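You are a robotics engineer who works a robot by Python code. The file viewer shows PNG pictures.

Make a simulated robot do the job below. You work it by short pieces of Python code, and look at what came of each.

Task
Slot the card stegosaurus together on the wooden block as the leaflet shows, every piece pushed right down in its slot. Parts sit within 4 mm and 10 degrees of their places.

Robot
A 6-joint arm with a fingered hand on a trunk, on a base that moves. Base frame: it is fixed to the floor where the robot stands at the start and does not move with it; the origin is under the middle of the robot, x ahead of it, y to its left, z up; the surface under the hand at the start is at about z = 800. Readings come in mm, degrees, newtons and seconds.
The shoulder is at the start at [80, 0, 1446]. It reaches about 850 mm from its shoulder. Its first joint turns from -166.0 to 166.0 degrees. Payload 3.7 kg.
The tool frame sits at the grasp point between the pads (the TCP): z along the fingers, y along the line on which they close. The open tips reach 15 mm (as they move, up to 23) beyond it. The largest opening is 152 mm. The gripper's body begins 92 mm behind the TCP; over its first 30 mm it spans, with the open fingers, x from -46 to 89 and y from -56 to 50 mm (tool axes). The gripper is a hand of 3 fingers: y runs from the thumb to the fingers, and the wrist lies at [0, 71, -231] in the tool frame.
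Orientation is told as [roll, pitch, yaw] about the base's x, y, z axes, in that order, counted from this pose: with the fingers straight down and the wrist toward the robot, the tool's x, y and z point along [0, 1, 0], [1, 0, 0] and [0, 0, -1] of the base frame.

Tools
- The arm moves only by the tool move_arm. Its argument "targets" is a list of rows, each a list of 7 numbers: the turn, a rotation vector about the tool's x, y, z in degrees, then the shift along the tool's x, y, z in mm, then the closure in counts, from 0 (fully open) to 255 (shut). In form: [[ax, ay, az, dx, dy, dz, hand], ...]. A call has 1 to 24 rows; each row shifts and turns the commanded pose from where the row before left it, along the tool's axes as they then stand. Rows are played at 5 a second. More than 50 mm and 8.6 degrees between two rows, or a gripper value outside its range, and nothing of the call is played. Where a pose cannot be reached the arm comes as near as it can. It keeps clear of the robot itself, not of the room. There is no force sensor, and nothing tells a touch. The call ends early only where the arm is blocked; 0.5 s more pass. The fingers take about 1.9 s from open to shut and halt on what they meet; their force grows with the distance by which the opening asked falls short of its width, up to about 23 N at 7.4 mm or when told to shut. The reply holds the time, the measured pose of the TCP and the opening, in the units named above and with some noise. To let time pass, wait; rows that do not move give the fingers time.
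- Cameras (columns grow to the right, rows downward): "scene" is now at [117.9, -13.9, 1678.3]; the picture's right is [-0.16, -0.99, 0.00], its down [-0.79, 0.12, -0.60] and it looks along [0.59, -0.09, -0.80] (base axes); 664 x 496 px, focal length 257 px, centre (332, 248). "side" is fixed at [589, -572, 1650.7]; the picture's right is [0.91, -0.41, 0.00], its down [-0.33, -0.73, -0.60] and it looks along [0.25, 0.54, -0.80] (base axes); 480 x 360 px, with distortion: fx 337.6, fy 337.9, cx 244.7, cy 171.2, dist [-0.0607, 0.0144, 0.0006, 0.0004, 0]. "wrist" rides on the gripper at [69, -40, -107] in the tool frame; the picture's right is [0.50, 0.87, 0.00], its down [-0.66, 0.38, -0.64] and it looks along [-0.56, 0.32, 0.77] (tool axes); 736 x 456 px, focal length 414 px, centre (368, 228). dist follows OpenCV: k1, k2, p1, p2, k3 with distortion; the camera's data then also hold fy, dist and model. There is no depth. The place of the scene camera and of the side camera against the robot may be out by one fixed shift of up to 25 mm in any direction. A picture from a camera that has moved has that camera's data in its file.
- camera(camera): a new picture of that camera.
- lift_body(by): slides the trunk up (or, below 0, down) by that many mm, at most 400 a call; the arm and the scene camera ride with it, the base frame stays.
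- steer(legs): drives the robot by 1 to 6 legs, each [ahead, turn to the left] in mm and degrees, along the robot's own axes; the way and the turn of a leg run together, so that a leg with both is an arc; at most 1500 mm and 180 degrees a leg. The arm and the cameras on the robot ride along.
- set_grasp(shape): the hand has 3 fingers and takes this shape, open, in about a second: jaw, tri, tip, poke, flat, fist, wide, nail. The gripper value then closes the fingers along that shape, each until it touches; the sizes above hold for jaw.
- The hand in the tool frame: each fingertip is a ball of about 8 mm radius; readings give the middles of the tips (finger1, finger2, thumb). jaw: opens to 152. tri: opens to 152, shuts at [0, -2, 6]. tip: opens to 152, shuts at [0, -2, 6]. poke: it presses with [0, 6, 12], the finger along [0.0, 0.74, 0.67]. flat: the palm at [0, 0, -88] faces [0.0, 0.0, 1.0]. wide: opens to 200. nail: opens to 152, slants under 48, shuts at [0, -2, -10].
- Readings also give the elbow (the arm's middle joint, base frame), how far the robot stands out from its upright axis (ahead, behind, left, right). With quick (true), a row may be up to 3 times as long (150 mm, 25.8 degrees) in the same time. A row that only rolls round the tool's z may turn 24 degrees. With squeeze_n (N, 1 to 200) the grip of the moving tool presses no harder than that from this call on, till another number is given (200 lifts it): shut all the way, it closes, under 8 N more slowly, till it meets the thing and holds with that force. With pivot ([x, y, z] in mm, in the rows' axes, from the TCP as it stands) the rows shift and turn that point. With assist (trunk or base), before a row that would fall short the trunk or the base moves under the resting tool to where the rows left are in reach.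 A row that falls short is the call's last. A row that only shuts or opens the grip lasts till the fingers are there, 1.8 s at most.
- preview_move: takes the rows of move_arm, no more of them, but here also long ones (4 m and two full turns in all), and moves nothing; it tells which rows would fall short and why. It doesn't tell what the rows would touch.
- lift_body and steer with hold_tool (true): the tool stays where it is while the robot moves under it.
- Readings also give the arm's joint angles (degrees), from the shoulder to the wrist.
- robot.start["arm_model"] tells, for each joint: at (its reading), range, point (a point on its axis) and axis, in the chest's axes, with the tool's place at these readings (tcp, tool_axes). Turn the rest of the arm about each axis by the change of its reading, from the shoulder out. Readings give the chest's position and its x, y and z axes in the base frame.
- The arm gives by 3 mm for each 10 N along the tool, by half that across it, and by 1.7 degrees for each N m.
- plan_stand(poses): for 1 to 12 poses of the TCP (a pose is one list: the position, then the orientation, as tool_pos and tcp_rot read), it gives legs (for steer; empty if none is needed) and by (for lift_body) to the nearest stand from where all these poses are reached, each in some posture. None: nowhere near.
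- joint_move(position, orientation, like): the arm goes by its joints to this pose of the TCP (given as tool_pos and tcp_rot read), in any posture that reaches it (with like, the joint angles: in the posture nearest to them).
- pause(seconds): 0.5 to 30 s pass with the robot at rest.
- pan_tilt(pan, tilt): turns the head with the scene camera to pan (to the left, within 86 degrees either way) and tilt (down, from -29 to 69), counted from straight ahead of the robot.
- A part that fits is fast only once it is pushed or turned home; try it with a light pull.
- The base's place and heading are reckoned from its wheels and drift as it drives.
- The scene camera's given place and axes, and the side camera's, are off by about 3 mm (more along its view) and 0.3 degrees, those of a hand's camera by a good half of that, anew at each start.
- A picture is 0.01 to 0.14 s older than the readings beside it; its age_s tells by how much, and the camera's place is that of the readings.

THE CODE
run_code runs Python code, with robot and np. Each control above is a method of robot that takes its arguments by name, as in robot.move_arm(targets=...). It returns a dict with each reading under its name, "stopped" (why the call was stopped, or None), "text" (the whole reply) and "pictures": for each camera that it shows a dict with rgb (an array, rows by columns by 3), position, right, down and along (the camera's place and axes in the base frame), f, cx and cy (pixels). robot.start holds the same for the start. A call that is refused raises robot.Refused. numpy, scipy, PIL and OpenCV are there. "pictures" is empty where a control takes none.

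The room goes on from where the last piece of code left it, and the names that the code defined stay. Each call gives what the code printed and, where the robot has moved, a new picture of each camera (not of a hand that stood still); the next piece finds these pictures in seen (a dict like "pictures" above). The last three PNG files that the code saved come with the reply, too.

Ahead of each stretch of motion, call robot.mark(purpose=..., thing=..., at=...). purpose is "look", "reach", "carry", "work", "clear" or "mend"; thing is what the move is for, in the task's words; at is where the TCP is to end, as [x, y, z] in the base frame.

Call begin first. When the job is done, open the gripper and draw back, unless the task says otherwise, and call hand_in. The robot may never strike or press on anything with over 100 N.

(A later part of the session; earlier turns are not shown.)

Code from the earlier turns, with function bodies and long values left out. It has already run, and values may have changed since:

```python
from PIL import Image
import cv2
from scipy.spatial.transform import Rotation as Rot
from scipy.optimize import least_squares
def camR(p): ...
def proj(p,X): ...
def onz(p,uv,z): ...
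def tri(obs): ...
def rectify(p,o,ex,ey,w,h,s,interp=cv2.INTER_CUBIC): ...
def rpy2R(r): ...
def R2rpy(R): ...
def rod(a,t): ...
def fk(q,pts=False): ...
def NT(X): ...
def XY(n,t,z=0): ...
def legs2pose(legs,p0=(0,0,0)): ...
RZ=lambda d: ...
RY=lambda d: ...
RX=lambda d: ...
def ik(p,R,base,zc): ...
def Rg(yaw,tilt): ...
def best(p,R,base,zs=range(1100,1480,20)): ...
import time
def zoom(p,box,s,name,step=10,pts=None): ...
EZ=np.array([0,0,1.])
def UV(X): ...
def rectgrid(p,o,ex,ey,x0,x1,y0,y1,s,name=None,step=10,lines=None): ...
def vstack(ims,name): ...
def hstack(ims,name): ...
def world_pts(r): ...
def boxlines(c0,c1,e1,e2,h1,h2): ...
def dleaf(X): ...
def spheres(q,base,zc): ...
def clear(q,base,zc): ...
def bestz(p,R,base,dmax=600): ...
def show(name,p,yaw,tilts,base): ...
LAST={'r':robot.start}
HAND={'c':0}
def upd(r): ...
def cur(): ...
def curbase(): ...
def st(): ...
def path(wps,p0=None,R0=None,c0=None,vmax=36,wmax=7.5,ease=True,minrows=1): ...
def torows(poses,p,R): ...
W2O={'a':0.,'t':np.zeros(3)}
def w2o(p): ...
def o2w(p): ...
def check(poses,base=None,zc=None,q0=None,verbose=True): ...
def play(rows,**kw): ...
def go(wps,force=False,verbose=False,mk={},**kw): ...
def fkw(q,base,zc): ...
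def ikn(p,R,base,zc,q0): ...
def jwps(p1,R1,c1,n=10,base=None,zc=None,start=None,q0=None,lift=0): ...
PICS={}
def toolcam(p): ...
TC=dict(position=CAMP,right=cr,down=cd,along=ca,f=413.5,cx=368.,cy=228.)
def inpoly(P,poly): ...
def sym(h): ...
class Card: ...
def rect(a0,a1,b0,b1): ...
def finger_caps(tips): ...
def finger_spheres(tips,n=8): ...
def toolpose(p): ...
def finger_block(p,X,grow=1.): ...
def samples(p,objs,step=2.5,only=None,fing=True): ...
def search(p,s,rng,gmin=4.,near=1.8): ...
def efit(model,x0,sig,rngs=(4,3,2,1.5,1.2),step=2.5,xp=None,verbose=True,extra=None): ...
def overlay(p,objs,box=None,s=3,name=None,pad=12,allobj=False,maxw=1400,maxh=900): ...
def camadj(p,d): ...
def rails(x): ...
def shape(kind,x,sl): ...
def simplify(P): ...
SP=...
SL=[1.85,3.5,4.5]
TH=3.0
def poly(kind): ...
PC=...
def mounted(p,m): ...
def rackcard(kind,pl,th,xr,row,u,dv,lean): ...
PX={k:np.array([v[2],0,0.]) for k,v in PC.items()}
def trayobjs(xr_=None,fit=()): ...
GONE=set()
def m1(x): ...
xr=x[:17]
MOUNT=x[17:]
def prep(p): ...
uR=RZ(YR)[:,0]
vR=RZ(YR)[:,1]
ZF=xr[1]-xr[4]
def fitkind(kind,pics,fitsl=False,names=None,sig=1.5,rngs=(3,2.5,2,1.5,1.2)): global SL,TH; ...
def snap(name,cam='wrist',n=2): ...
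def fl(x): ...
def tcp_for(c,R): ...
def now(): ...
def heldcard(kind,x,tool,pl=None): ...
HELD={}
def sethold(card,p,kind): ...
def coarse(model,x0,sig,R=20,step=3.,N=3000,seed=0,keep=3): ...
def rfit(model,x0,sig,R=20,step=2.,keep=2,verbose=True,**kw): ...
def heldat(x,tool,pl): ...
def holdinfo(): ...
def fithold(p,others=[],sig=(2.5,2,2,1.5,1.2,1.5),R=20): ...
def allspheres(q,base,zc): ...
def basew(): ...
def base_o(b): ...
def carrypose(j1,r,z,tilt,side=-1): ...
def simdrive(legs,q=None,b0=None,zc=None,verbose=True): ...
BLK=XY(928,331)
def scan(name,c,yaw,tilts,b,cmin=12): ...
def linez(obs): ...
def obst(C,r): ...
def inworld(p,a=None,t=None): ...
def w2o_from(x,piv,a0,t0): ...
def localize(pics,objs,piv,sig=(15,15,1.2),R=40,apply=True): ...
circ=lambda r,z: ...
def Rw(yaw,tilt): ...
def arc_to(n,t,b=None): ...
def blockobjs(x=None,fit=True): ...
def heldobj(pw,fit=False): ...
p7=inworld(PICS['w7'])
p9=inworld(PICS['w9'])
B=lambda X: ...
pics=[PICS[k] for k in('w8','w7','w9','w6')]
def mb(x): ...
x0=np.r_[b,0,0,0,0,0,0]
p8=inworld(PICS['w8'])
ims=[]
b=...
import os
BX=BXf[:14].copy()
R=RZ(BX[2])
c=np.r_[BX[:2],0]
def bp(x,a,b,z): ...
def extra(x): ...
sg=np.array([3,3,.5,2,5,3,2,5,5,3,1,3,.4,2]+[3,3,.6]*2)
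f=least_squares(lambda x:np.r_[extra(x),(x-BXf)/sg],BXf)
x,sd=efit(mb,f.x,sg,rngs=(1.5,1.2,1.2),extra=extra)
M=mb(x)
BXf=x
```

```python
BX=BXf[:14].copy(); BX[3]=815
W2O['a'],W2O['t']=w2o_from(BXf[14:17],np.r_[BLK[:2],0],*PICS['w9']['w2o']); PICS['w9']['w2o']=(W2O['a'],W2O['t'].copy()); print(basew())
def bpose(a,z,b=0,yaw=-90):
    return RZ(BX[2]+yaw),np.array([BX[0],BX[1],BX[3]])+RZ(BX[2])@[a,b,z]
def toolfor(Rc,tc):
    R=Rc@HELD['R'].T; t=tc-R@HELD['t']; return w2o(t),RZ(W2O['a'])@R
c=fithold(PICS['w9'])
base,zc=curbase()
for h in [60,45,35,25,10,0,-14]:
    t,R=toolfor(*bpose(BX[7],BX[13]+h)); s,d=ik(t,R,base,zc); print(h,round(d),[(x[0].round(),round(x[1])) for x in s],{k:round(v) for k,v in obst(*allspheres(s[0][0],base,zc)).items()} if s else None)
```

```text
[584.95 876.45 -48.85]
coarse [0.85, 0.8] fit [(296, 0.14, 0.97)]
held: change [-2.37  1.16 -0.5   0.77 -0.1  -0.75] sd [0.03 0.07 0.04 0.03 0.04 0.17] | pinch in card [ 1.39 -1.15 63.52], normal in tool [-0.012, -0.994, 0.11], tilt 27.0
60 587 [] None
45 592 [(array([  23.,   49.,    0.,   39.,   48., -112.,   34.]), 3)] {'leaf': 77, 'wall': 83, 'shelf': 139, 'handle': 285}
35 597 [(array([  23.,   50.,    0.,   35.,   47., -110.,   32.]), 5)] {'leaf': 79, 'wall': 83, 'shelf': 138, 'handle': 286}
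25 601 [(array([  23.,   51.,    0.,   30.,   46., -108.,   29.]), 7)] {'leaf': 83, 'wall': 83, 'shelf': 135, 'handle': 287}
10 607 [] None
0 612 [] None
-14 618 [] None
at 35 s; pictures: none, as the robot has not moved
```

```python
keep=dict(HELD)
for k in ['w5','w6','w7','w8','w9']:
    HELD.update(keep); print(k,PICS[k]['state']['t'],end=' '); c=fithold(PICS[k])
hstack([overlay(PICS[k],[heldobj(PICS[k],True)],box=(280,70,430,300),s=3) for k in ['w5','w7','w9']],'a.png')
for zc_ in [1330,1340,1350]:
  for lean in [0,2.5]:
    s_=''
    for h in [35,25,15,0,-14,-18]:
        Rc,tc=bpose(BX[7],BX[13]+h); t,R=toolfor(Rc@RX(-lean),tc); s,d=ik(t,R,base,zc_); s_+=f' {h}:{d:.0f}/'+(f'{s[0][1]:.0f}' if s else '-')
    print(zc_,lean,s_)
```

```text
w5 11.0 coarse [0.88, 0.77] fit [(305, 0.14, 0.98)]
held: change [ 2.38 -1.18  0.5  -0.81  0.02  0.65] sd [0.04 0.07 0.04 0.03 0.03 0.15] | pinch in card [ 2.18 -1.2  62.85], normal in tool [-0.001, -0.998, 0.069], tilt 25.8
w6 13.7 coarse [0.79, 0.72] fit [(301, 0.18, 0.96)]
held: change [ 2.52 -1.25  0.38 -0.62  0.    0.62] sd [0.04 0.07 0.04 0.03 0.03 0.15] | pinch in card [ 2.   -1.19 62.89], normal in tool [0.002, -0.998, 0.068], tilt 25.7
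w7 24.6 coarse [0.83, 0.64] fit [(297, 0.16, 0.96)]
held: change [ 0.79 -0.42  0.05 -0.03 -0.05  0.06] sd [0.04 0.07 0.04 0.03 0.03 0.17] | pinch in card [ 1.42 -1.1  63.45], normal in tool [-0.006, -0.995, 0.097], tilt 26.6
w8 27.9 coarse [0.9, 0.7] fit [(297, 0.14, 0.97)]
held: change [ 0.08 -0.05  0.09 -0.01 -0.01  0.03] sd [0.03 0.07 0.04 0.03 0.03 0.16] | pinch in card [ 1.4  -1.15 63.49], normal in tool [-0.012, -0.994, 0.108], tilt 27.0
w9 35.4 coarse [0.88, 0.67] fit [(297, 0.13, 0.97)]
held: change [ 0.    0.   -0.    0.   -0.   -0.02] sd [0.03 0.07 0.04 0.03 0.03 0.17] | pinch in card [ 1.39 -1.15 63.54], normal in tool [-0.012, -0.994, 0.11], tilt 27.0
1330 0  35:579/- 25:582/- 15:586/- 0:592/2 -14:597/5 -18:599/6
1330 2.5  35:568/- 25:572/- 15:576/- 0:581/1 -14:587/4 -18:589/4
1340 0  35:582/- 25:586/- 15:590/1 0:596/4 -14:602/8 -18:603/9
1340 2.5  35:572/- 25:576/- 15:579/0 0:585/3 -14:591/6 -18:593/6
1350 0  35:586/- 25:590/1 15:594/3 0:600/7 -14:606/12 -18:608/-
1350 2.5  35:576/- 25:579/0 15:583/2 0:590/5 -14:596/8 -18:598/9
at 35 s; pictures: a.png
```

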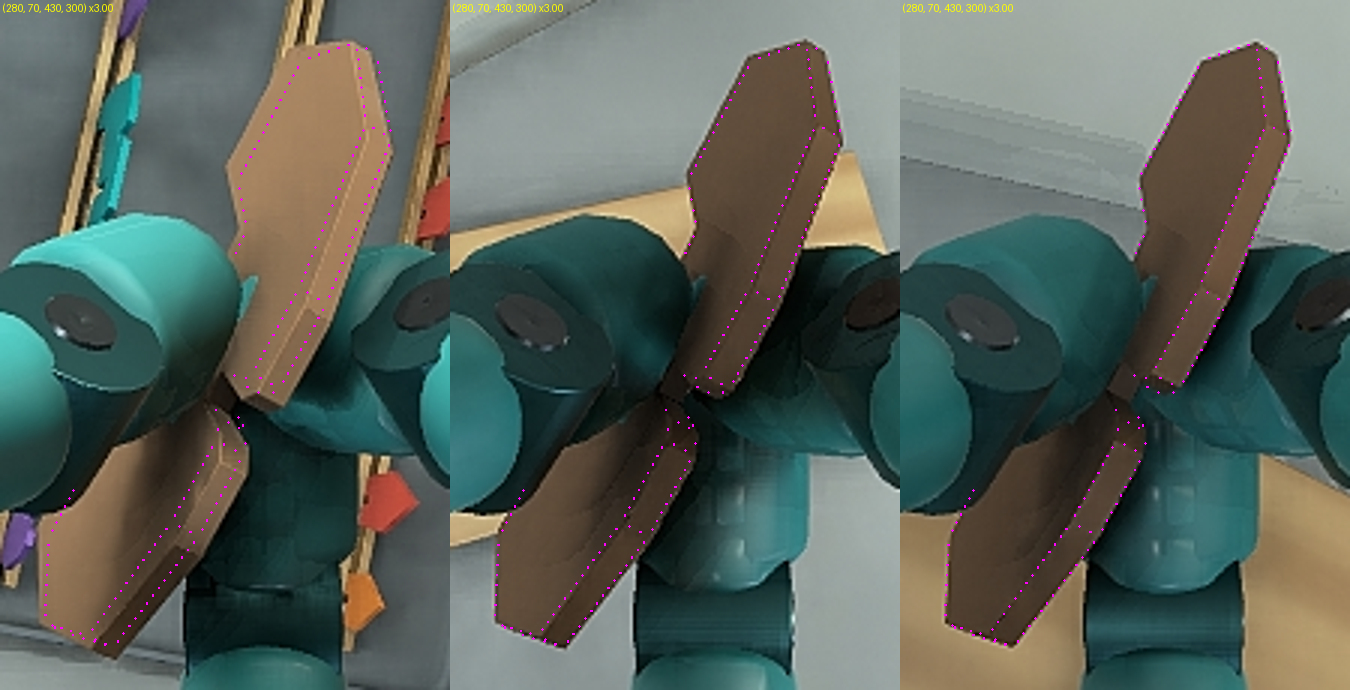

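```python
b0=basew()
for hd in [b0[2],-70,-85,-100]:
  bb=base_o([b0[0],b0[1],hd])
  for zc_ in [1341,1360,1376]:
    s_=''
    for h in [35,25,10,0,-14,-18]:
        Rc,tc=bpose(BX[7],BX[13]+h); t,R=toolfor(Rc,tc); s,d=ik(t,R,bb,zc_); s_+=f' {h}:{d:.0f}/'+(f'{s[0][1]:.0f}/c{min(obst(*allspheres(s[0][0],bb,zc_)).values()):.0f}' if s else '-')
    print(round(hd),zc_,s_)
```

```text
-49 1341  35:583/- 25:586/- 10:592/2/c60 0:596/5/c62 -14:602/8/c66 -18:604/9/c69
-49 1360  35:590/1/c67 25:594/3/c69 10:600/7/c73 0:604/10/c79 -14:611/- -18:612/-
-49 1376  35:596/5/c79 25:600/7/c82 10:607/13/c83 0:612/- -14:618/- -18:620/-
-70 1341  35:577/- 25:581/1/c45 10:587/3/c45 0:591/5/c46 -14:597/8/c48 -18:599/9/c49
-70 1360  35:585/2/c52 25:589/4/c53 10:595/7/c55 0:599/9/c59 -14:606/14/c70 -18:608/-
-70 1376  35:591/5/c62 25:595/7/c64 10:602/11/c71 0:607/16/c83 -14:613/- -18:615/-
-85 1341  35:581/2/c38 25:584/3/c38 10:590/6/c39 0:594/8/c40 -14:600/11/c44 -18:602/12/c46
-85 1360  35:588/5/c47 25:592/7/c48 10:598/10/c52 0:603/12/c57 -14:609/- -18:611/-
-85 1376  35:594/8/c59 25:599/10/c62 10:605/15/c75 0:610/- -14:616/- -18:618/-
-100 1341  35:590/5/c37 25:593/7/c38 10:599/10/c41 0:603/13/c46 -14:609/- -18:611/-
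-100 1360  35:597/9/c51 25:601/11/c55 10:607/16/c73 0:611/- -14:617/- -18:619/-
-100 1376  35:603/13/c71 25:607/- 10:614/- 0:618/- -14:625/- -18:627/-
at 35 s; pictures: none, as the robot has not moved
```

```python
base,zc=curbase(); t,R=toolfor(*bpose(BX[7],BX[13]+40))
wp=jwps(t,R,255,n=6)
print([NT(o2w(w[0])).round().tolist() for w in wp])
go(wp[:4],verbose=True); snap('w10')
t0,R0=now(); go([(t,R,255)],p0=t0,R0=R0,verbose=True); st(); p=snap('w11'); print(p['tool'][0]-t,R2rpy(p['tool'][1])-R2rpy(R))
c=fithold(p)
ims=[]
for k in ['w10','w11']:
    q=inworld(PICS[k]); ims.append(overlay(q,blockobjs()+[heldobj(q,True)],box=(230,0,600,330),s=2))
hstack(ims,'a.png')
```

```text
[[946.0, 418.0, 968.0], [946.0, 399.0, 955.0], [945.0, 384.0, 946.0], [942.0, 372.0, 939.0], [938.0, 365.0, 936.0], [932.0, 361.0, 937.0]]
ok (reach,margin,clear,dq): [(498, 5, 36, 5), (530, 5, 30, 12), (558, 4, 34, 12), (569, 4, 42, 6)] [  24.19   39.32    0.     54.57   54.58 -110.81   33.2 ]
ok (reach,margin,clear,dq): [(580, 3, 55, 7), (595, 4, 78, 11)] [  23.06   49.77    0.     37.16   47.19 -111.37   33.04]
{'t': 37.3, 'tool_pos': [951.8, 212.4, 937.7], 'tcp_rot': [26.7, 6.3, -115.6], 'width': 4.2, 'fingertips': [[3.0, 2.8, 4.2], [-3.2, 2.1, 2.3], [-0.5, -12.0, 6.3]], 'joint angles': [23.0, 50.9, 0.0, 35.5, 47.0, -111.1, 33.0], 'robot x, y, heading': [694.8, 785.0, -58.7], 'chest position': [697.0, 782.4, 1375.7]}
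[-0.11 -1.42 -0.44] [-0.34  0.27 -0.1 ]
coarse [0.83, 0.68] fit [(290, 0.14, 0.95)]
held: change [-0.13  0.34 -0.27 -0.03 -0.03 -0.2 ] sd [0.03 0.07 0.04 0.03 0.03 0.17] | pinch in card [ 1.41 -1.12 63.73], normal in tool [-0.008, -0.993, 0.114], tilt 27.4
at 37 s; pictures: scene, wrist, side, a.png
```

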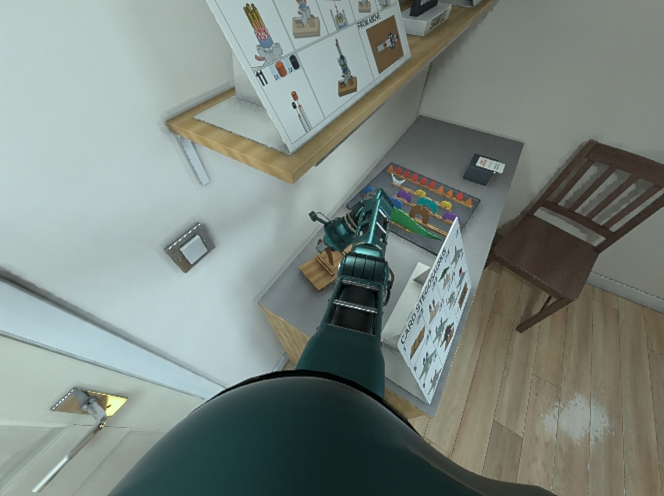

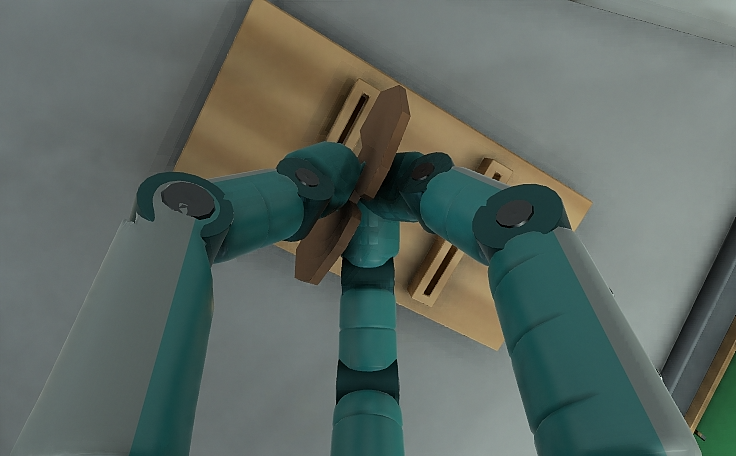

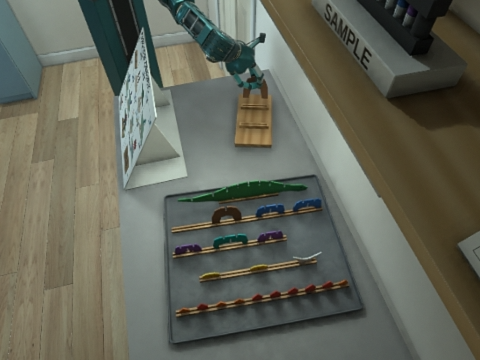

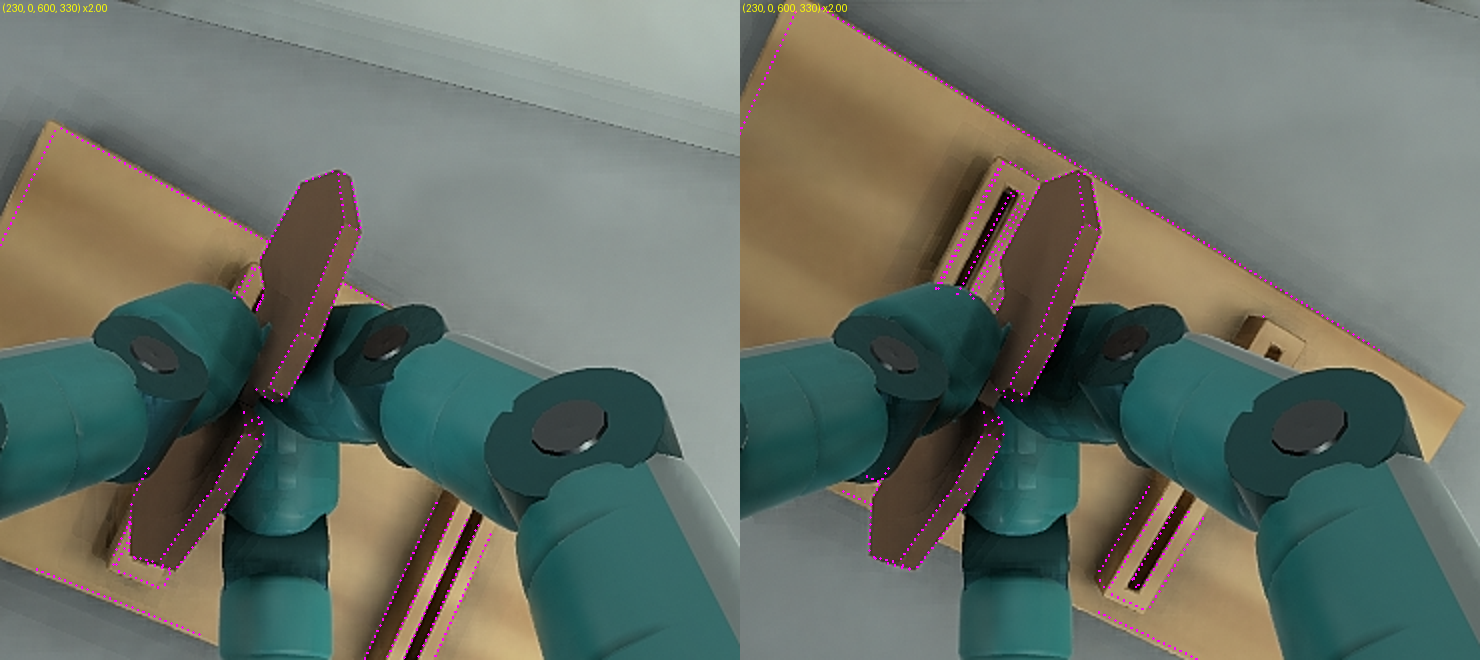

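```python
open('/workdir/fitlib.py','a').write(r'''
def finger_mask(p):
    if 'fmask' in p: return p['fmask']
    H,Wd=p['rgb'].shape[:2]; S=finger_spheres(p['state']['fingertips'],16); core=np.zeros((H,Wd),np.uint8); wide=core.copy()
    c=(S[:,:3]-TC['position'])@camR(TC).T; th=np.linspace(0,2*np.pi,24)
    for ci,r in zip(c,S[:,3]):
        L=np.linalg.norm(ci); d=ci/L; e1=np.cross(d,[0,1,.01]); e1/=np.linalg.norm(e1); e2=np.cross(d,e1)
        for m,rr in ((core,r-6),(wide,r+4)):
            P=ci+rr*(np.cos(th)[:,None]*e1+np.sin(th)[:,None]*e2); P=P[P[:,2]>5]
            if len(P)>3: cv2.fillConvexPoly(m,np.clip(P[:,:2]/P[:,2:]*413.5+[368,228],-3000,3000).astype(np.int32),1)
    f=cv2.GaussianBlur(p['rgb'].astype(np.float32),(0,0),.7); r,g,b=f[...,0],f[...,1],f[...,2]
    teal=(g>r*1.28+2)&(b>r*1.25+2)&(np.abs(g-b)<.22*g+3)
    if p.get('tealrib'): teal&=r>g*.16
    m=((teal&(wide>0))|(core>0)).astype(np.uint8); m=cv2.morphologyEx(m,cv2.MORPH_CLOSE,np.ones((9,9),np.uint8))
    n,lab=cv2.connectedComponents(m); m=np.isin(lab,np.unique(lab[core>0])).astype(np.uint8)
    for pl in ([(0,456),(112,215),(138,200),(150,175),(200,180),(215,230),(190,456)],[(736,456),(575,222),(555,190),(500,190),(480,230),(545,456)]):
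        k=np.zeros_like(m); cv2.fillConvexPoly(k,np.array(pl,np.int32),1); m|=k&wide
    p['fmask']=cv2.dilate(m,np.ones((7,7),np.uint8))>0; return p['fmask']
def finger_block(p,X,grow=1.):
    if 'state' not in p or p['f']<400: return np.zeros(len(X),bool)
    m=finger_mask(p); uv=np.clip(proj(p,X).astype(int),0,[735,455]); hit=m[uv[:,1],uv[:,0]]
    t,R=p['tool']; S=finger_spheres(p['state']['fingertips'],12); c=S[:,:3]@R.T+t-p['position']
    d=X-p['position']; L=np.linalg.norm(d,axis=1); d=d/L[:,None]; s=np.minimum(d@c.T,L[:,None])
    ds=np.sqrt(np.maximum((c*c).sum(1)[None]-2*s*(d@c.T)+s*s,0))-S[:,3]
    deep=((d@c.T)<L[:,None]+3)
    return hit&((ds<6)&deep).any(1)
''')
exec(open('/workdir/fitlib.py').read())
_prep=prep
def prep(p):
    _prep(p)
    if p['f']>400 and 'state' in p: p.pop('fmask',None); finger_mask(p)
    return p
for k in PICS:
    if k[0]=='w': prep(PICS[k])
def mv(p): a=p['rgb'].copy(); m=p['fmask']; a[m]=a[m]//2+np.array([100,0,100],np.uint8); return Image.fromarray(a)
hstack([mv(PICS['w11']),mv(PICS['w3'])],'b.png')
pics=[inworld(PICS[k]) for k in ('w9','w10','w11')]
x,sd=rfit(lambda x:[(q,blockobjs(x)+[heldobj(q)]) for q in pics],BX,[2,2,.5,3,3,1.5,1,1,1,1.5,.5,1.5,.3,.7],R=10); print(x,'\n',sd)
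BX=x
hstack([overlay(q,blockobjs()+[heldobj(q,True)],box=(230,0,600,330),s=2) for q in pics[1:]],'a.png')
```

```text
coarse [0.93, 0.77] fit [(660, 0.16, 0.99), (569, 0.16, 0.99), (718, 0.17, 0.97)]
[961.91 175.08  62.84 820.85 239.14 118.47  21.3   44.79 -45.36  95.99  15.01  85.71   4.43  13.75] 
 [0.03 0.05 0.01 0.1  0.13 0.05 0.51 0.06 0.06 0.09 0.05 0.22 0.05 0.08]
at 37 s; pictures: b.png, a.png
```

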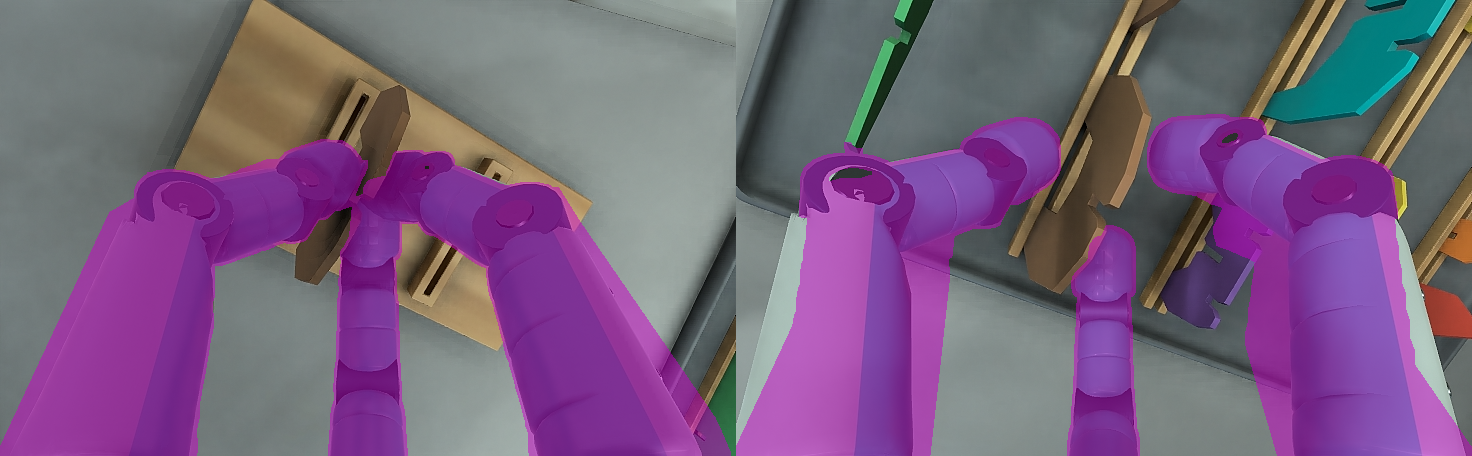

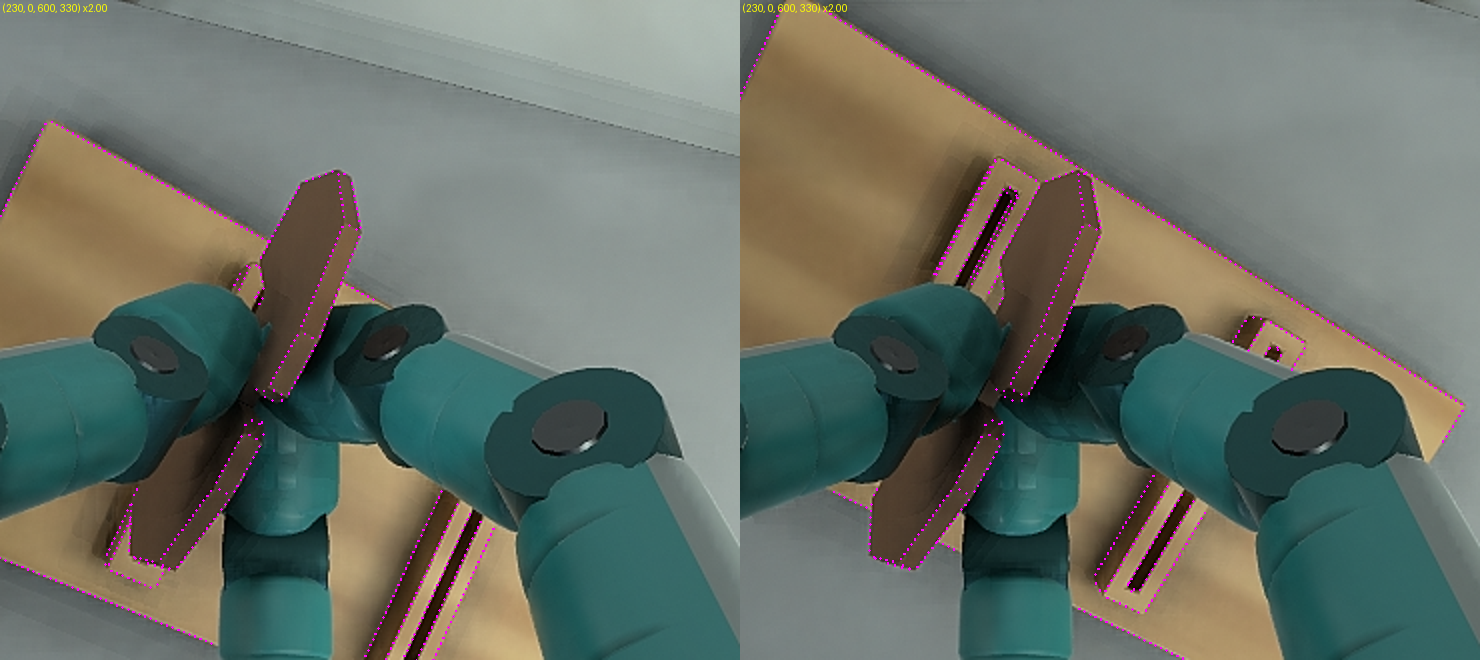

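```python
def withmount(p,m):
    q=dict(p); r=mounted(p['raw'],m)
    for k in('position','right','down','along'): q[k]=r[k]
    return q
def scaled(objs,s,dz,d,piv):
    out=[]
    for o in objs:
        c=Card(o.poly*s,o.th*s,RZ(d[2])@o.R,piv+RZ(d[2])@(o.t-piv)*s+np.r_[d[:2],dz],fit=o.fit,name=o.name); out.append(c)
    return out
GONE.discard('leg1'); TA=trayobjs(fit=('all','rails')); GONE.add('leg1'); TB=trayobjs(fit=('all','rails')); piv=uR*700-vR*50+EZ*ZF
def mall(x):
    m=x[:6]; A=scaled(TA,1+x[6]/100,x[7],x[8:11],piv); Bq=[o for o in A if o.name!='leg1']; bo=blockobjs(x[11:25]); out=[]
    for k in ('w0','w1','w2','w3'): out.append((withmount(PICS[k],m),A))
    q=withmount(PICS['w5'],m); out.append((q,Bq+[heldobj(q)]))
    for k in ('w9','w10','w11'): q=inworld(withmount(PICS[k],m)); out.append((q,bo+[heldobj(q)]))
    q=withmount(PICS['w8'],m); q=inworld(q,*w2o_from(x[25:28],np.r_[BLK[:2],0],*q['w2o'])); out.append((q,bo+[heldobj(q)]))
    return out
x8,_=rfit(lambda x:mall(np.r_[MOUNT,0,0,0,0,0,BX,x])[-1:],np.zeros(3),[4,4,.5],R=15); print(x8)
x0=np.r_[MOUNT,0,0,0,0,0,BX,x8]; t0=time.time()
x,sd=efit(mall,x0,[1.5]*3+[.2]*3+[2,4,3,3,.3]+[3,3,.5,4,3,1.5,1,1,1,1.5,.5,1.5,.3,.7]+[3,3,.5],rngs=(2.5,1.5,1.2),step=6); print(time.time()-t0)
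print('mount',x[:6],sd[:6]); print('tray',x[6:11],sd[6:11]); print('block',x[11:25],sd[11:25])
for k in PICS:
    if k[0]=='w': print(k,(PICS[k]['tool'][0]-PICS[k]['state']['tool_pos']),R2rpy(PICS[k]['tool'][1])-PICS[k]['state']['tcp_rot'],PICS[k]['state']['chest axes'][2])
XALL=x
```

```text
coarse [0.96] fit [(666, 0.3, 0.99)]
[-0.19  0.    0.35]
fit (n,med px,frac): [(1179, 0.11, 0.98), (1480, 0.14, 0.97), (798, 0.27, 0.95), (918, 0.17, 0.97), (493, 0.47, 0.75), (215, 0.2, 1.0), (190, 0.21, 0.98), (237, 0.15, 0.98), (207, 0.24, 0.94)]
44.40349340438843
mount [ 0.2  -0.36 -0.44 -0.06 -0.17  0.06] [0.03 0.09 0.08 0.01 0.01 0.01]
tray [-1.3   3.61 -1.86  1.66 -0.12] [0.04 0.14 0.06 0.06 0.01]
block [960.68 174.79  62.78 819.76 239.88 118.94  20.46  44.82 -45.62  96.45  15.09  85.17   4.45  13.67] [0.08 0.09 0.02 0.18 0.24 0.1  0.72 0.1  0.1  0.16 0.08 0.33 0.07 0.12]
w0 [-1.61  0.04 -0.17] [-0.08 -0.05 -0.11] [0.0, 0.0, 1.0]
w1 [-1.15  0.99 -1.15] [-0.02  0.01  0.03] [-0.0001, -0.0001, 1.0]
w2 [-0.36 -0.25 -0.23] [-0.01  0.07 -0.  ] [0.0, -0.0001, 1.0]
w3 [-0.35 -0.21 -0.42] [ 0.07 -0.02 -0.12] [0.0003, -0.0001, 1.0]
w4 [-1.25  0.19 -2.51] [ 0.11 -0.05 -0.08] [0.0001, -0.0001, 1.0]
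w5 [-0.26 -0.54 -0.86] [ 0.17 -0.03  0.03] [0.0, -0.0001, 1.0]
w6 [-0.88  1.3  -2.13] [0.13 0.04 0.09] [0.0, -0.0007, 1.0]
w7 [-2.33 -0.21 -1.41] [0.15 0.06 0.01] [0.0003, -0.0003, 1.0]
w8 [-0.75 -0.92 -1.57] [0.04 0.08 0.03] [-0.0002, -0.0004, 1.0]
w9 [-1.31  1.84  0.03] [ 0.18 -0.03  0.14] [0.0, -0.0001, 1.0]
w10 [-1.14  1.18 -1.69] [ 0.15 -0.01  0.11] [0.0, -0.0001, 1.0]
w11 [-2.34 -0.48 -1.1 ] [-0.01 -0.11  0.07] [0.0001, -0.0006, 1.0]
at 37 s; pictures: none, as the robot has not moved
```

```python
x5,_=rfit(lambda d:[(camadj(q,d),o) for q,o in mall(XALL)[4:5]],np.zeros(6),[1,1,1,.15,.15,.15],R=8); print('w5 adj',x5)
def mall2(x):
    M=mall(x[:28]); return [(camadj(q,np.r_[x[28+3*i:31+3*i],0,0,0]),o) if i<8 else (q,o) for i,(q,o) in enumerate(M)]
x0=np.r_[XALL,np.zeros(24)]; x0[40:43]=0; t0=time.time()
sg=[1.5]*3+[.2]*3+[2,4,3,3,.3]+[3,3,.5,4,3,1.5,1,1,1,1.5,.5,1.5,.3,.7]+[3,3,.5]+[.05]*24
xp=x0.copy(); xp[:6]=0
x,sd=efit(mall2,x0,sg,rngs=(3,2,1.5,1.2),step=7,xp=xp); print(time.time()-t0)
print('mount',x[:6],sd[:6]); print('tray',x[6:11],sd[6:11]); print('block',x[11:25],sd[11:25]); print(x[28:].reshape(-1,3))
XALL2=x
q,o=mall2(x)[4]; overlay(q,o,s=2.2,name='a.png')
```

```text
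coarse [0.95] fit [(1662, 0.16, 0.94)]
w5 adj [-0.13 -0.43  2.98 -0.1  -0.06 -0.09]
fit (n,med px,frac): [(1019, 0.11, 0.98), (1276, 0.15, 0.97), (703, 0.14, 0.97), (786, 0.19, 0.96), (542, 0.3, 0.93), (186, 0.19, 0.98), (164, 0.15, 0.98), (203, 0.14, 0.97), (190, 0.26, 1.0)]
92.64150261878967
mount [-0.27  0.55  0.31  0.01 -0.04 -0.08] [0.06 0.13 0.16 0.01 0.01 0.02]
tray [-2.28  5.58 -2.71  2.96  0.08] [0.06 0.24 0.11 0.09 0.02]
block [960.19 174.78  62.94 820.36 238.88 118.41  19.35  44.81 -45.35  96.02  15.08  84.58   4.44  13.58] [0.13 0.11 0.03 0.25 0.31 0.14 0.79 0.11 0.11 0.19 0.09 0.31 0.08 0.12]
[[ 0.03 -0.14  0.11]
 [ 0.13  0.19 -0.19]
 [-0.17  0.28 -0.13]
 [ 0.03 -0.13  0.15]
 [-0.02 -0.19  0.06]
 [-0.02 -0.03  0.  ]
 [-0.04  0.05 -0.05]
 [ 0.06 -0.02  0.01]]
at 37 s; pictures: a.png
```

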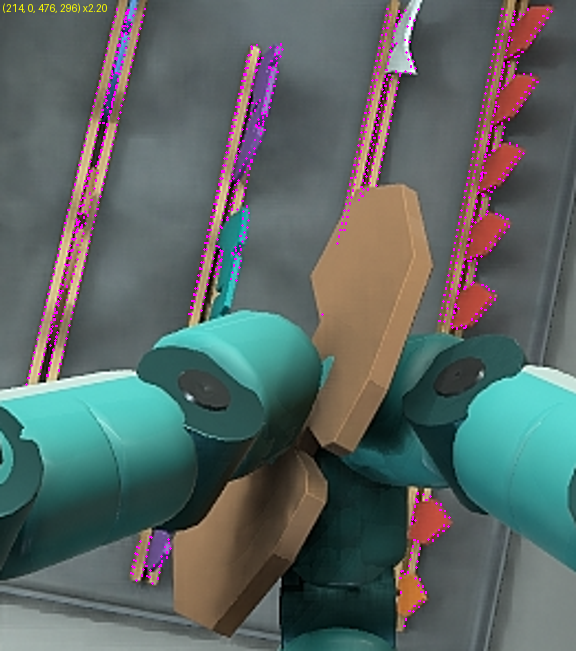

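```python
sg[28:]=[.2]*24; xp=XALL2.copy(); xp[:6]=0; xp[28:]=0
x,sd=efit(mall2,XALL2,sg,rngs=(2,1.5,1.2),step=7,xp=xp)
print('mount',x[:6],sd[:6]); print('tray',x[6:11],sd[6:11]); print('block',x[11:25],sd[11:25]); print(x[28:].reshape(-1,3).round(2).tolist())
XALL3=x
for k,pts in [('w0',[(183,0),(150,70),(120,135)]),('w2',[(5,319.5),(190,357),(320,381.5),(420,403),(540,427)])]:
    print(k,[NT(onz(withmount(PICS[k],x[:6]),pts,z))[:,0].round(1).tolist() for z in (802,797,792)])
```

```text
fit (n,med px,frac): [(1019, 0.11, 0.98), (1278, 0.14, 0.98), (704, 0.1, 0.97), (783, 0.17, 0.96), (555, 0.18, 0.94), (188, 0.18, 0.98), (163, 0.12, 0.99), (201, 0.14, 0.97), (190, 0.24, 1.0)]
mount [ 0.1   0.2   1.27 -0.03 -0.12  0.01] [0.15 0.25 0.38 0.01 0.01 0.03]
tray [-2.64  5.43 -3.    3.09 -0.04] [0.12 0.51 0.24 0.21 0.03]
block [960.4  174.82  62.84 819.9  238.21 118.19  18.58  44.63 -45.26  95.87  15.04  84.42   4.44  13.59] [0.27 0.28 0.03 0.58 0.57 0.28 0.78 0.14 0.15 0.27 0.09 0.34 0.08 0.13]
[[0.33, -0.24, -0.1], [0.01, 0.19, -0.56], [-0.33, 0.51, -0.03], [-0.03, 0.06, 0.47], [0.02, -0.52, 0.23], [-0.15, -0.13, -0.12], [-0.1, 0.11, -0.29], [0.25, 0.02, -0.0]]
w0 [[442.6, 442.5, 442.7], [441.7, 441.6, 441.8], [440.8, 440.7, 440.9]]
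w2 [[446.5, 445.8, 446.8, 445.3, 445.0], [442.9, 442.2, 443.3, 441.7, 441.4], [439.3, 438.7, 439.7, 438.1, 437.8]]
at 37 s; pictures: none, as the robot has not moved
```

```python
x=XALL3; MOUNT=x[:6].copy(); s_=1+x[6]/100
for k in SP: SP[k]=np.array(SP[k])*s_
SL=np.array(SL)*s_; TH*=s_
def tr(P): return piv+RZ(x[10])@(P-piv)*s_+np.r_[x[8:10],x[7]]
Ro=RZ(xr[0]); Rn=RZ(xr[0]+x[10]); xn=xr.copy(); xn[0]+=x[10]; xn[1]=tr(piv+EZ*(xr[1]-ZF))[2]; xn[2:5]*=s_
for i in range(4):
    a=Rn.T@tr(Ro@[xr[5+3*i],xr[7+3*i],ZF]); b=Rn.T@tr(Ro@[xr[6+3*i],xr[7+3*i],ZF]); xn[5+3*i:8+3*i]=a[0],b[0],a[1]
for k,(kind,row,_) in PC.items(): PX[k]=np.array([(Rn.T@tr(Ro@[PX[k][0],xr[7+3*row],ZF]))[0],PX[k][1]*s_,0.])
xr=xn; YR=xr[0]; uR=RZ(YR)[:,0]; vR=RZ(YR)[:,1]; VR=xr[7::3]; ZF=xr[1]-xr[4]; BX=x[11:25].copy(); BLK=np.r_[BX[:2],0]; uB=RZ(BX[2])[:,0]; ZTAB=799.
print(xr,{k:round(v[0],1) for k,v in PX.items()},TH,SL)
for k in PICS:
    if k[0]=='w': prep(PICS[k])
def cardw(pw): return heldobj(pw)
def relinfo(pw,Rc,tc):
    c=cardw(pw); d=Rc.T@(c.t-tc); r=Rot.from_matrix(Rc.T@c.R).as_rotvec(degrees=True); return d,r
def locblock(p,extra=[],sig=(1.5,1.5,.3,1),R=12,fitobjs=None):
    """shift the world->odom map so that the block (and what stands on it) fits this picture"""
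    a0,t0=W2O['a'],W2O['t'].copy(); o=(blockobjs() if fitobjs is None else fitobjs)+extra
    def tf(x): a,t=w2o_from(x,BLK,a0,t0); return a,t+EZ*x[3]
    def m(x):
        q=inworld(p,*tf(x)); return [(q,o+([heldobj(q)] if HELD.get('kind') else []))]
    x,sd=rfit(m,np.zeros(4),sig,R=R,step=2.5); W2O['a'],W2O['t']=tf(x); p['w2o']=(W2O['a'],W2O['t'].copy()); print('block shift',x,'sd',sd); return inworld(p)
p=PICS['w11']; HELD['t']=HELD['t']-(HELD['t']-TC['position'])*0.026; c=fithold(p); pw=locblock(p); print(relinfo(pw,*bpose(BX[7],BX[13])))
```

```text
[ -14.94  813.32    3.99    4.7     7.88  581.85 1004.25   35.25  581.87  882.78  -37.44  643.6   942.86 -111.21  581.97 1000.9  -183.95] {'leg1': np.float64(628.6), 'leg2': np.float64(733.4), 'blue1': np.float64(852.0), 'blue2': np.float64(956.6), 'pur1': np.float64(623.7), 'teal': np.float64(733.4), 'pur2': np.float64(838.2), 'y1': np.float64(673.5), 'y2': np.float64(793.2), 'spk': np.float64(911.6), 'o1': np.float64(603.9), 'r1': np.float64(646.5), 'o2': np.float64(689.7), 'o3': np.float64(732.7), 'r2': np.float64(775.4), 'r3': np.float64(818.0), 'r4': np.float64(860.8), 'r5': np.float64(903.6), 'r6': np.float64(946.5), 'o4': np.float64(987.0)} 2.801382863838455 [1.84 3.37 3.35]
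coarse [0.8, 0.74] fit [(284, 0.13, 0.96)]
held: change [ 0.04  0.04 -0.02 -1.31 -1.35 -1.39] sd [0.04 0.07 0.04 0.03 0.03 0.17] | pinch in card [ 2.46 -0.32 59.96], normal in tool [-0.008, -0.993, 0.114], tilt 27.4
coarse [0.96] fit [(569, 0.12, 0.97)]
block shift [-0.26 -0.03 -0.    0.  ] sd [0.02 0.02 0.02 0.06]
(array([ 0.79, -3.46, 38.58]), array([ 0.16,  0.73, -0.16]))
at 37 s; pictures: none, as the robot has not moved
```

```python
NP={'n':12}
def look(extra=[],hs=(1.5,1.2,1.2,.8,.6,.8),show=None,box=None,s=3.5):
    NP['n']+=1; p=snap('w%d'%NP['n'])
    if HELD.get('kind'): fithold(p,sig=hs,R=12)
    pw=locblock(p,extra); LAST['pw']=pw
    if show: overlay(pw,blockobjs()+extra+([heldobj(pw,True)] if HELD.get('kind') else []),box=box or (270,50,470,300),s=s,name=show)
    return pw
def moveto(Rc,tc,c=None,**kw):
    t,R=toolfor(Rc,tc); t0,R0=now(); return go([(t,R,HAND['c'] if c is None else c)],p0=t0,R0=R0,**kw)
upd(robot.lift_body(by=-28)); st()
pw=look(); tgt=bpose(BX[7],BX[13]); print(relinfo(pw,*tgt))
moveto(*bpose(BX[7],BX[13]+4),verbose=True,minrows=2); st()
pw=look(show='a.png'); print(relinfo(pw,*tgt))
```

```text
{'t': 38.3, 'tool_pos': [951.2, 212.2, 912.7], 'tcp_rot': [26.7, 6.1, -115.5], 'width': 4.2, 'fingertips': [[3.0, 2.8, 4.2], [-3.2, 2.1, 2.3], [-0.5, -12.0, 6.3]], 'joint angles': [23.0, 50.6, 0.0, 36.4, 47.2, -111.5, 33.5], 'robot x, y, heading': [694.8, 785.0, -58.7], 'chest position': [696.8, 781.5, 1346.8]}
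coarse [0.91] fit [(288, 0.15, 0.97)]
held: change [-0.05 -0.03 -0.01  0.01  0.01  0.06] sd [0.03 0.07 0.04 0.03 0.03 0.16] | pinch in card [ 2.44 -0.32 59.89], normal in tool [-0.008, -0.993, 0.115], tilt 27.4
coarse [0.95] fit [(643, 0.14, 0.97)]
block shift [-0.17  1.33 -0.01  0.24] sd [0.02 0.02 0.02 0.04]
(array([ 0.88, -3.41, 11.96]), array([ 0.1 ,  0.52, -0.18]))
ok (reach,margin,clear,dq): [(594, 3, 63, 1), (594, 4, 61, 1)] [  23.18   48.79    0.     37.94   47.4  -111.35   32.66]
{'t': 39.0, 'tool_pos': [951.1, 215.3, 904.0], 'tcp_rot': [27.1, 5.7, -115.6], 'width': 4.2, 'fingertips': [[3.0, 2.8, 4.2], [-3.2, 2.1, 2.3], [-0.5, -12.0, 6.3]], 'joint angles': [23.0, 48.8, 0.0, 38.2, 47.2, -111.2, 33.1], 'robot x, y, heading': [694.8, 785.0, -58.7], 'chest position': [696.9, 781.4, 1346.9]}
coarse [0.9] fit [(286, 0.14, 0.97)]
held: change [ 0.05  0.01 -0.   -0.    0.01 -0.05] sd [0.04 0.08 0.04 0.03 0.03 0.17] | pinch in card [ 2.44 -0.33 59.95], normal in tool [-0.007, -0.993, 0.114], tilt 27.4
coarse [0.93] fit [(615, 0.13, 0.99)]
block shift [ 0.64 -1.5   0.02 -0.01] sd [0.02 0.02 0.01 0.04]
(array([-0.85, -0.19,  3.73]), array([-0.33,  0.17, -0.23]))
at 39 s; pictures: scene, wrist, side, a.png
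```

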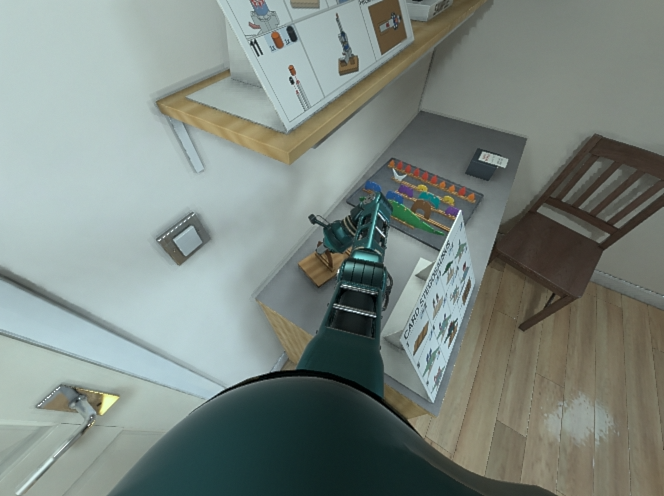

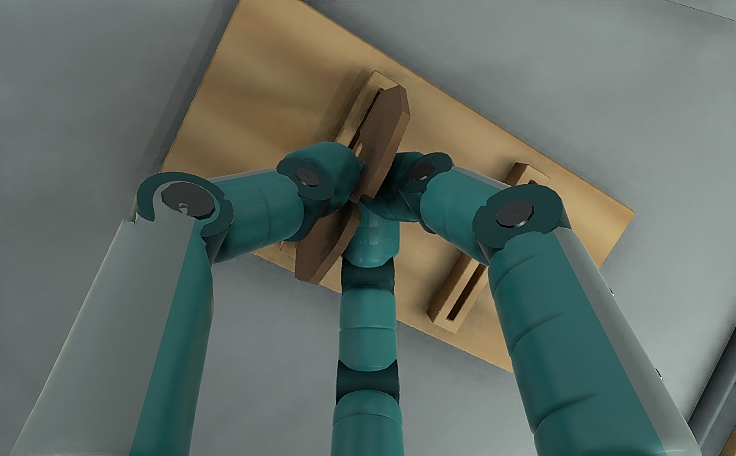

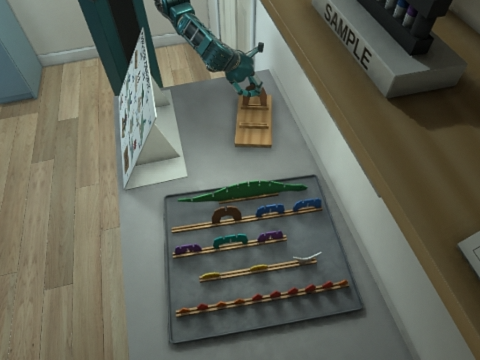

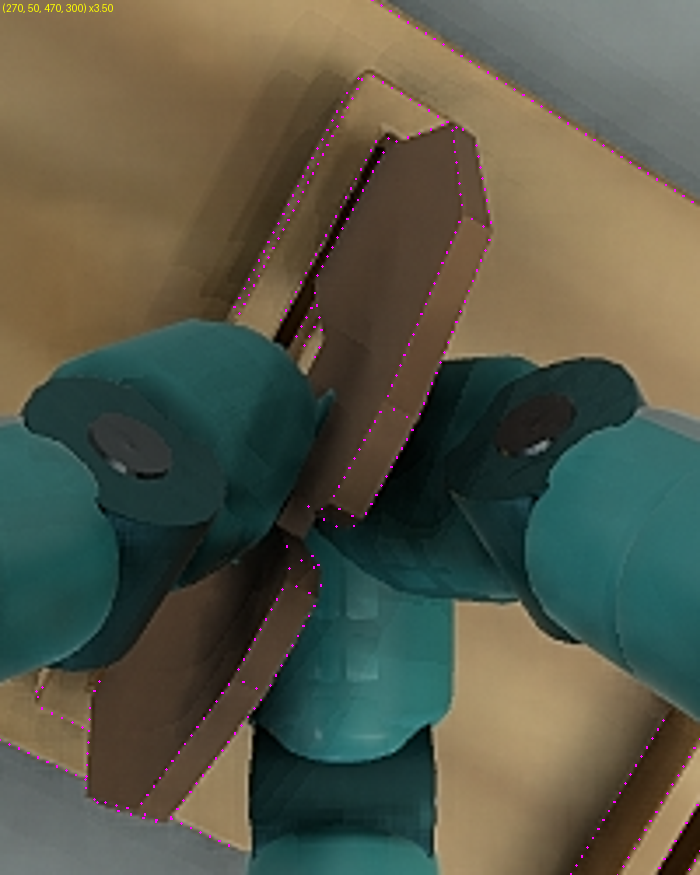

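```python
def nudge(pw,Rc,tc,n=1,c=None,rot=True):
    """move the held card from where picture pw shows it to (Rc,tc) (world), as tool-frame steps"""
    t0,R0=pw['tool']; R=Rc@HELD['R'].T if rot else R0; t=tc-R@HELD['t']
    rv=Rot.from_matrix(R0.T@R).as_rotvec(); poses=[(t0+(t-t0)*f,R0@Rot.from_rotvec(rv*f).as_matrix(),HAND['c'] if c is None else c) for f in np.arange(1,n+1)/n]
    return play(torows(poses,t0,R0))
nudge(pw,*bpose(BX[7],BX[13]+1.0))
pw=look(show='a.png',box=(330,55,430,165),s=7); print(relinfo(pw,*tgt))
```

```text
coarse [0.83] fit [(285, 0.19, 0.96)]
held: change [-0.11  0.04 -0.02 -0.01 -0.02  0.18] sd [0.05 0.08 0.04 0.03 0.03 0.18] | pinch in card [ 2.46 -0.31 59.77], normal in tool [-0.008, -0.993, 0.116], tilt 27.4
coarse [0.94] fit [(629, 0.13, 0.98)]
block shift [ 0.82  1.27 -0.05  0.45] sd [0.02 0.02 0.01 0.04]
(array([0.63, 0.45, 1.18]), array([ 0.09, -0.19,  0.26]))
at 40 s; pictures: scene, wrist, side, a.png
```

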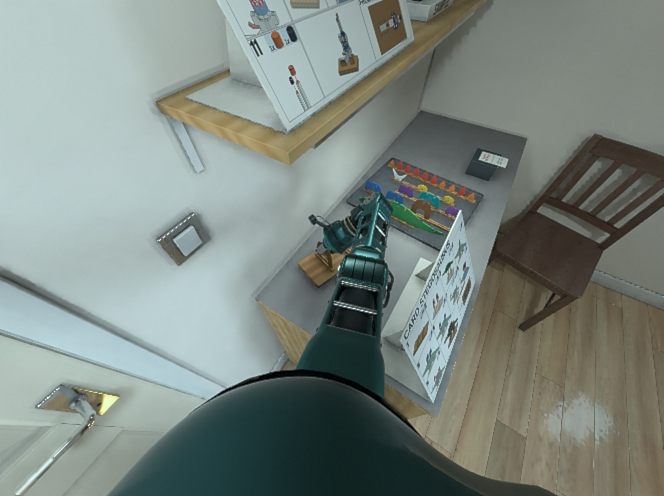

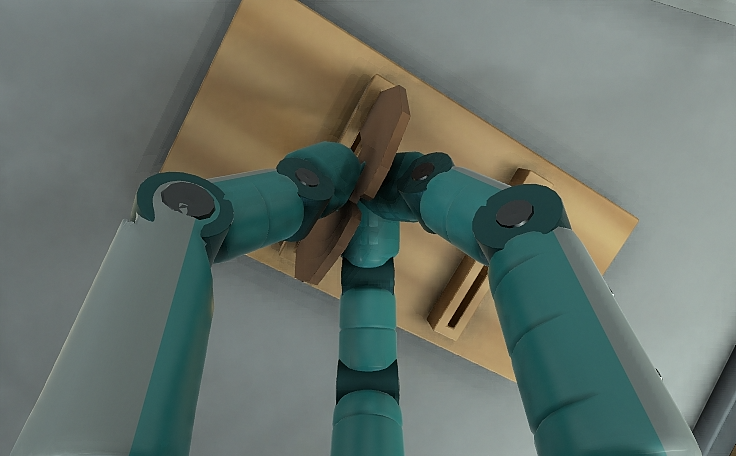

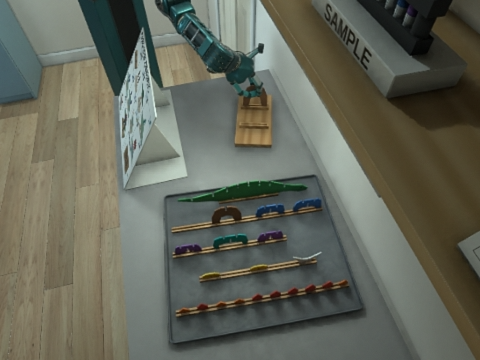

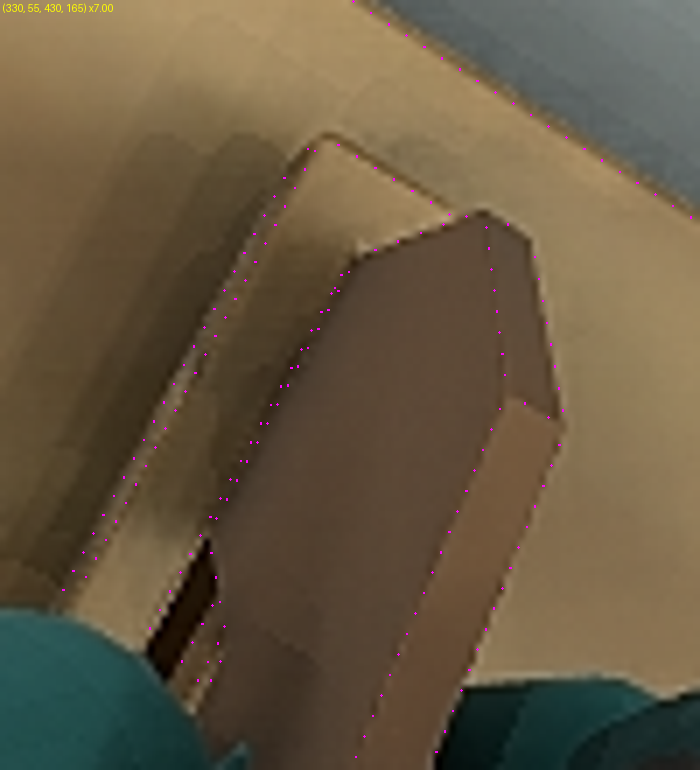

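```python
def step(pw,Rc,d,n=1,c=None,dr=None):
    """shift by d (in the frame Rc, world)"""
    R0=pw['tool'][1]; v=R0.T@(Rc@np.asarray(d,float))/n
    return play([[0,0,0]+fl(v)+[HAND['c'] if c is None else c]]*n)
step(pw,tgt[0],[-0.5,-0.4,-0.4]); 
pw=look(); d,r=relinfo(pw,*tgt); print(d,r)
if abs(d[0])<0.45 and abs(d[1])+abs(r[2])*0.73<0.65:
    step(pw,tgt[0],[-d[0]*.5,-d[1]*.5,-3]); pw=look(); print(relinfo(pw,*tgt))
overlay(pw,blockobjs()+[heldobj(pw,True)],box=(330,55,430,165),s=7,name='a.png'); st()
```

```text
coarse [0.88] fit [(288, 0.17, 0.98)]
held: change [ 0.11 -0.17  0.    0.01  0.03 -0.14] sd [0.05 0.08 0.04 0.03 0.03 0.17] | pinch in card [ 2.45 -0.35 59.9 ], normal in tool [-0.007, -0.993, 0.114], tilt 27.3
coarse [0.91] fit [(621, 0.12, 1.0)]
block shift [-1.65 -1.58  0.05  0.61] sd [0.02 0.02 0.01 0.04]
[0.73 0.85 0.38] [ 0.08 -0.3   0.27]
{'t': 40.0, 'tool_pos': [951.1, 214.9, 900.2], 'tcp_rot': [27.4, 6.1, -115.0], 'width': 4.2, 'fingertips': [[3.0, 2.8, 4.2], [-3.2, 2.1, 2.3], [-0.5, -12.0, 6.3]], 'joint angles': [23.1, 50.3, 0.0, 34.2, 46.8, -110.0, 30.8], 'robot x, y, heading': [694.8, 785.0, -58.7], 'chest position': [696.9, 781.4, 1346.9]}
at 40 s; pictures: scene, wrist, side, a.png
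```

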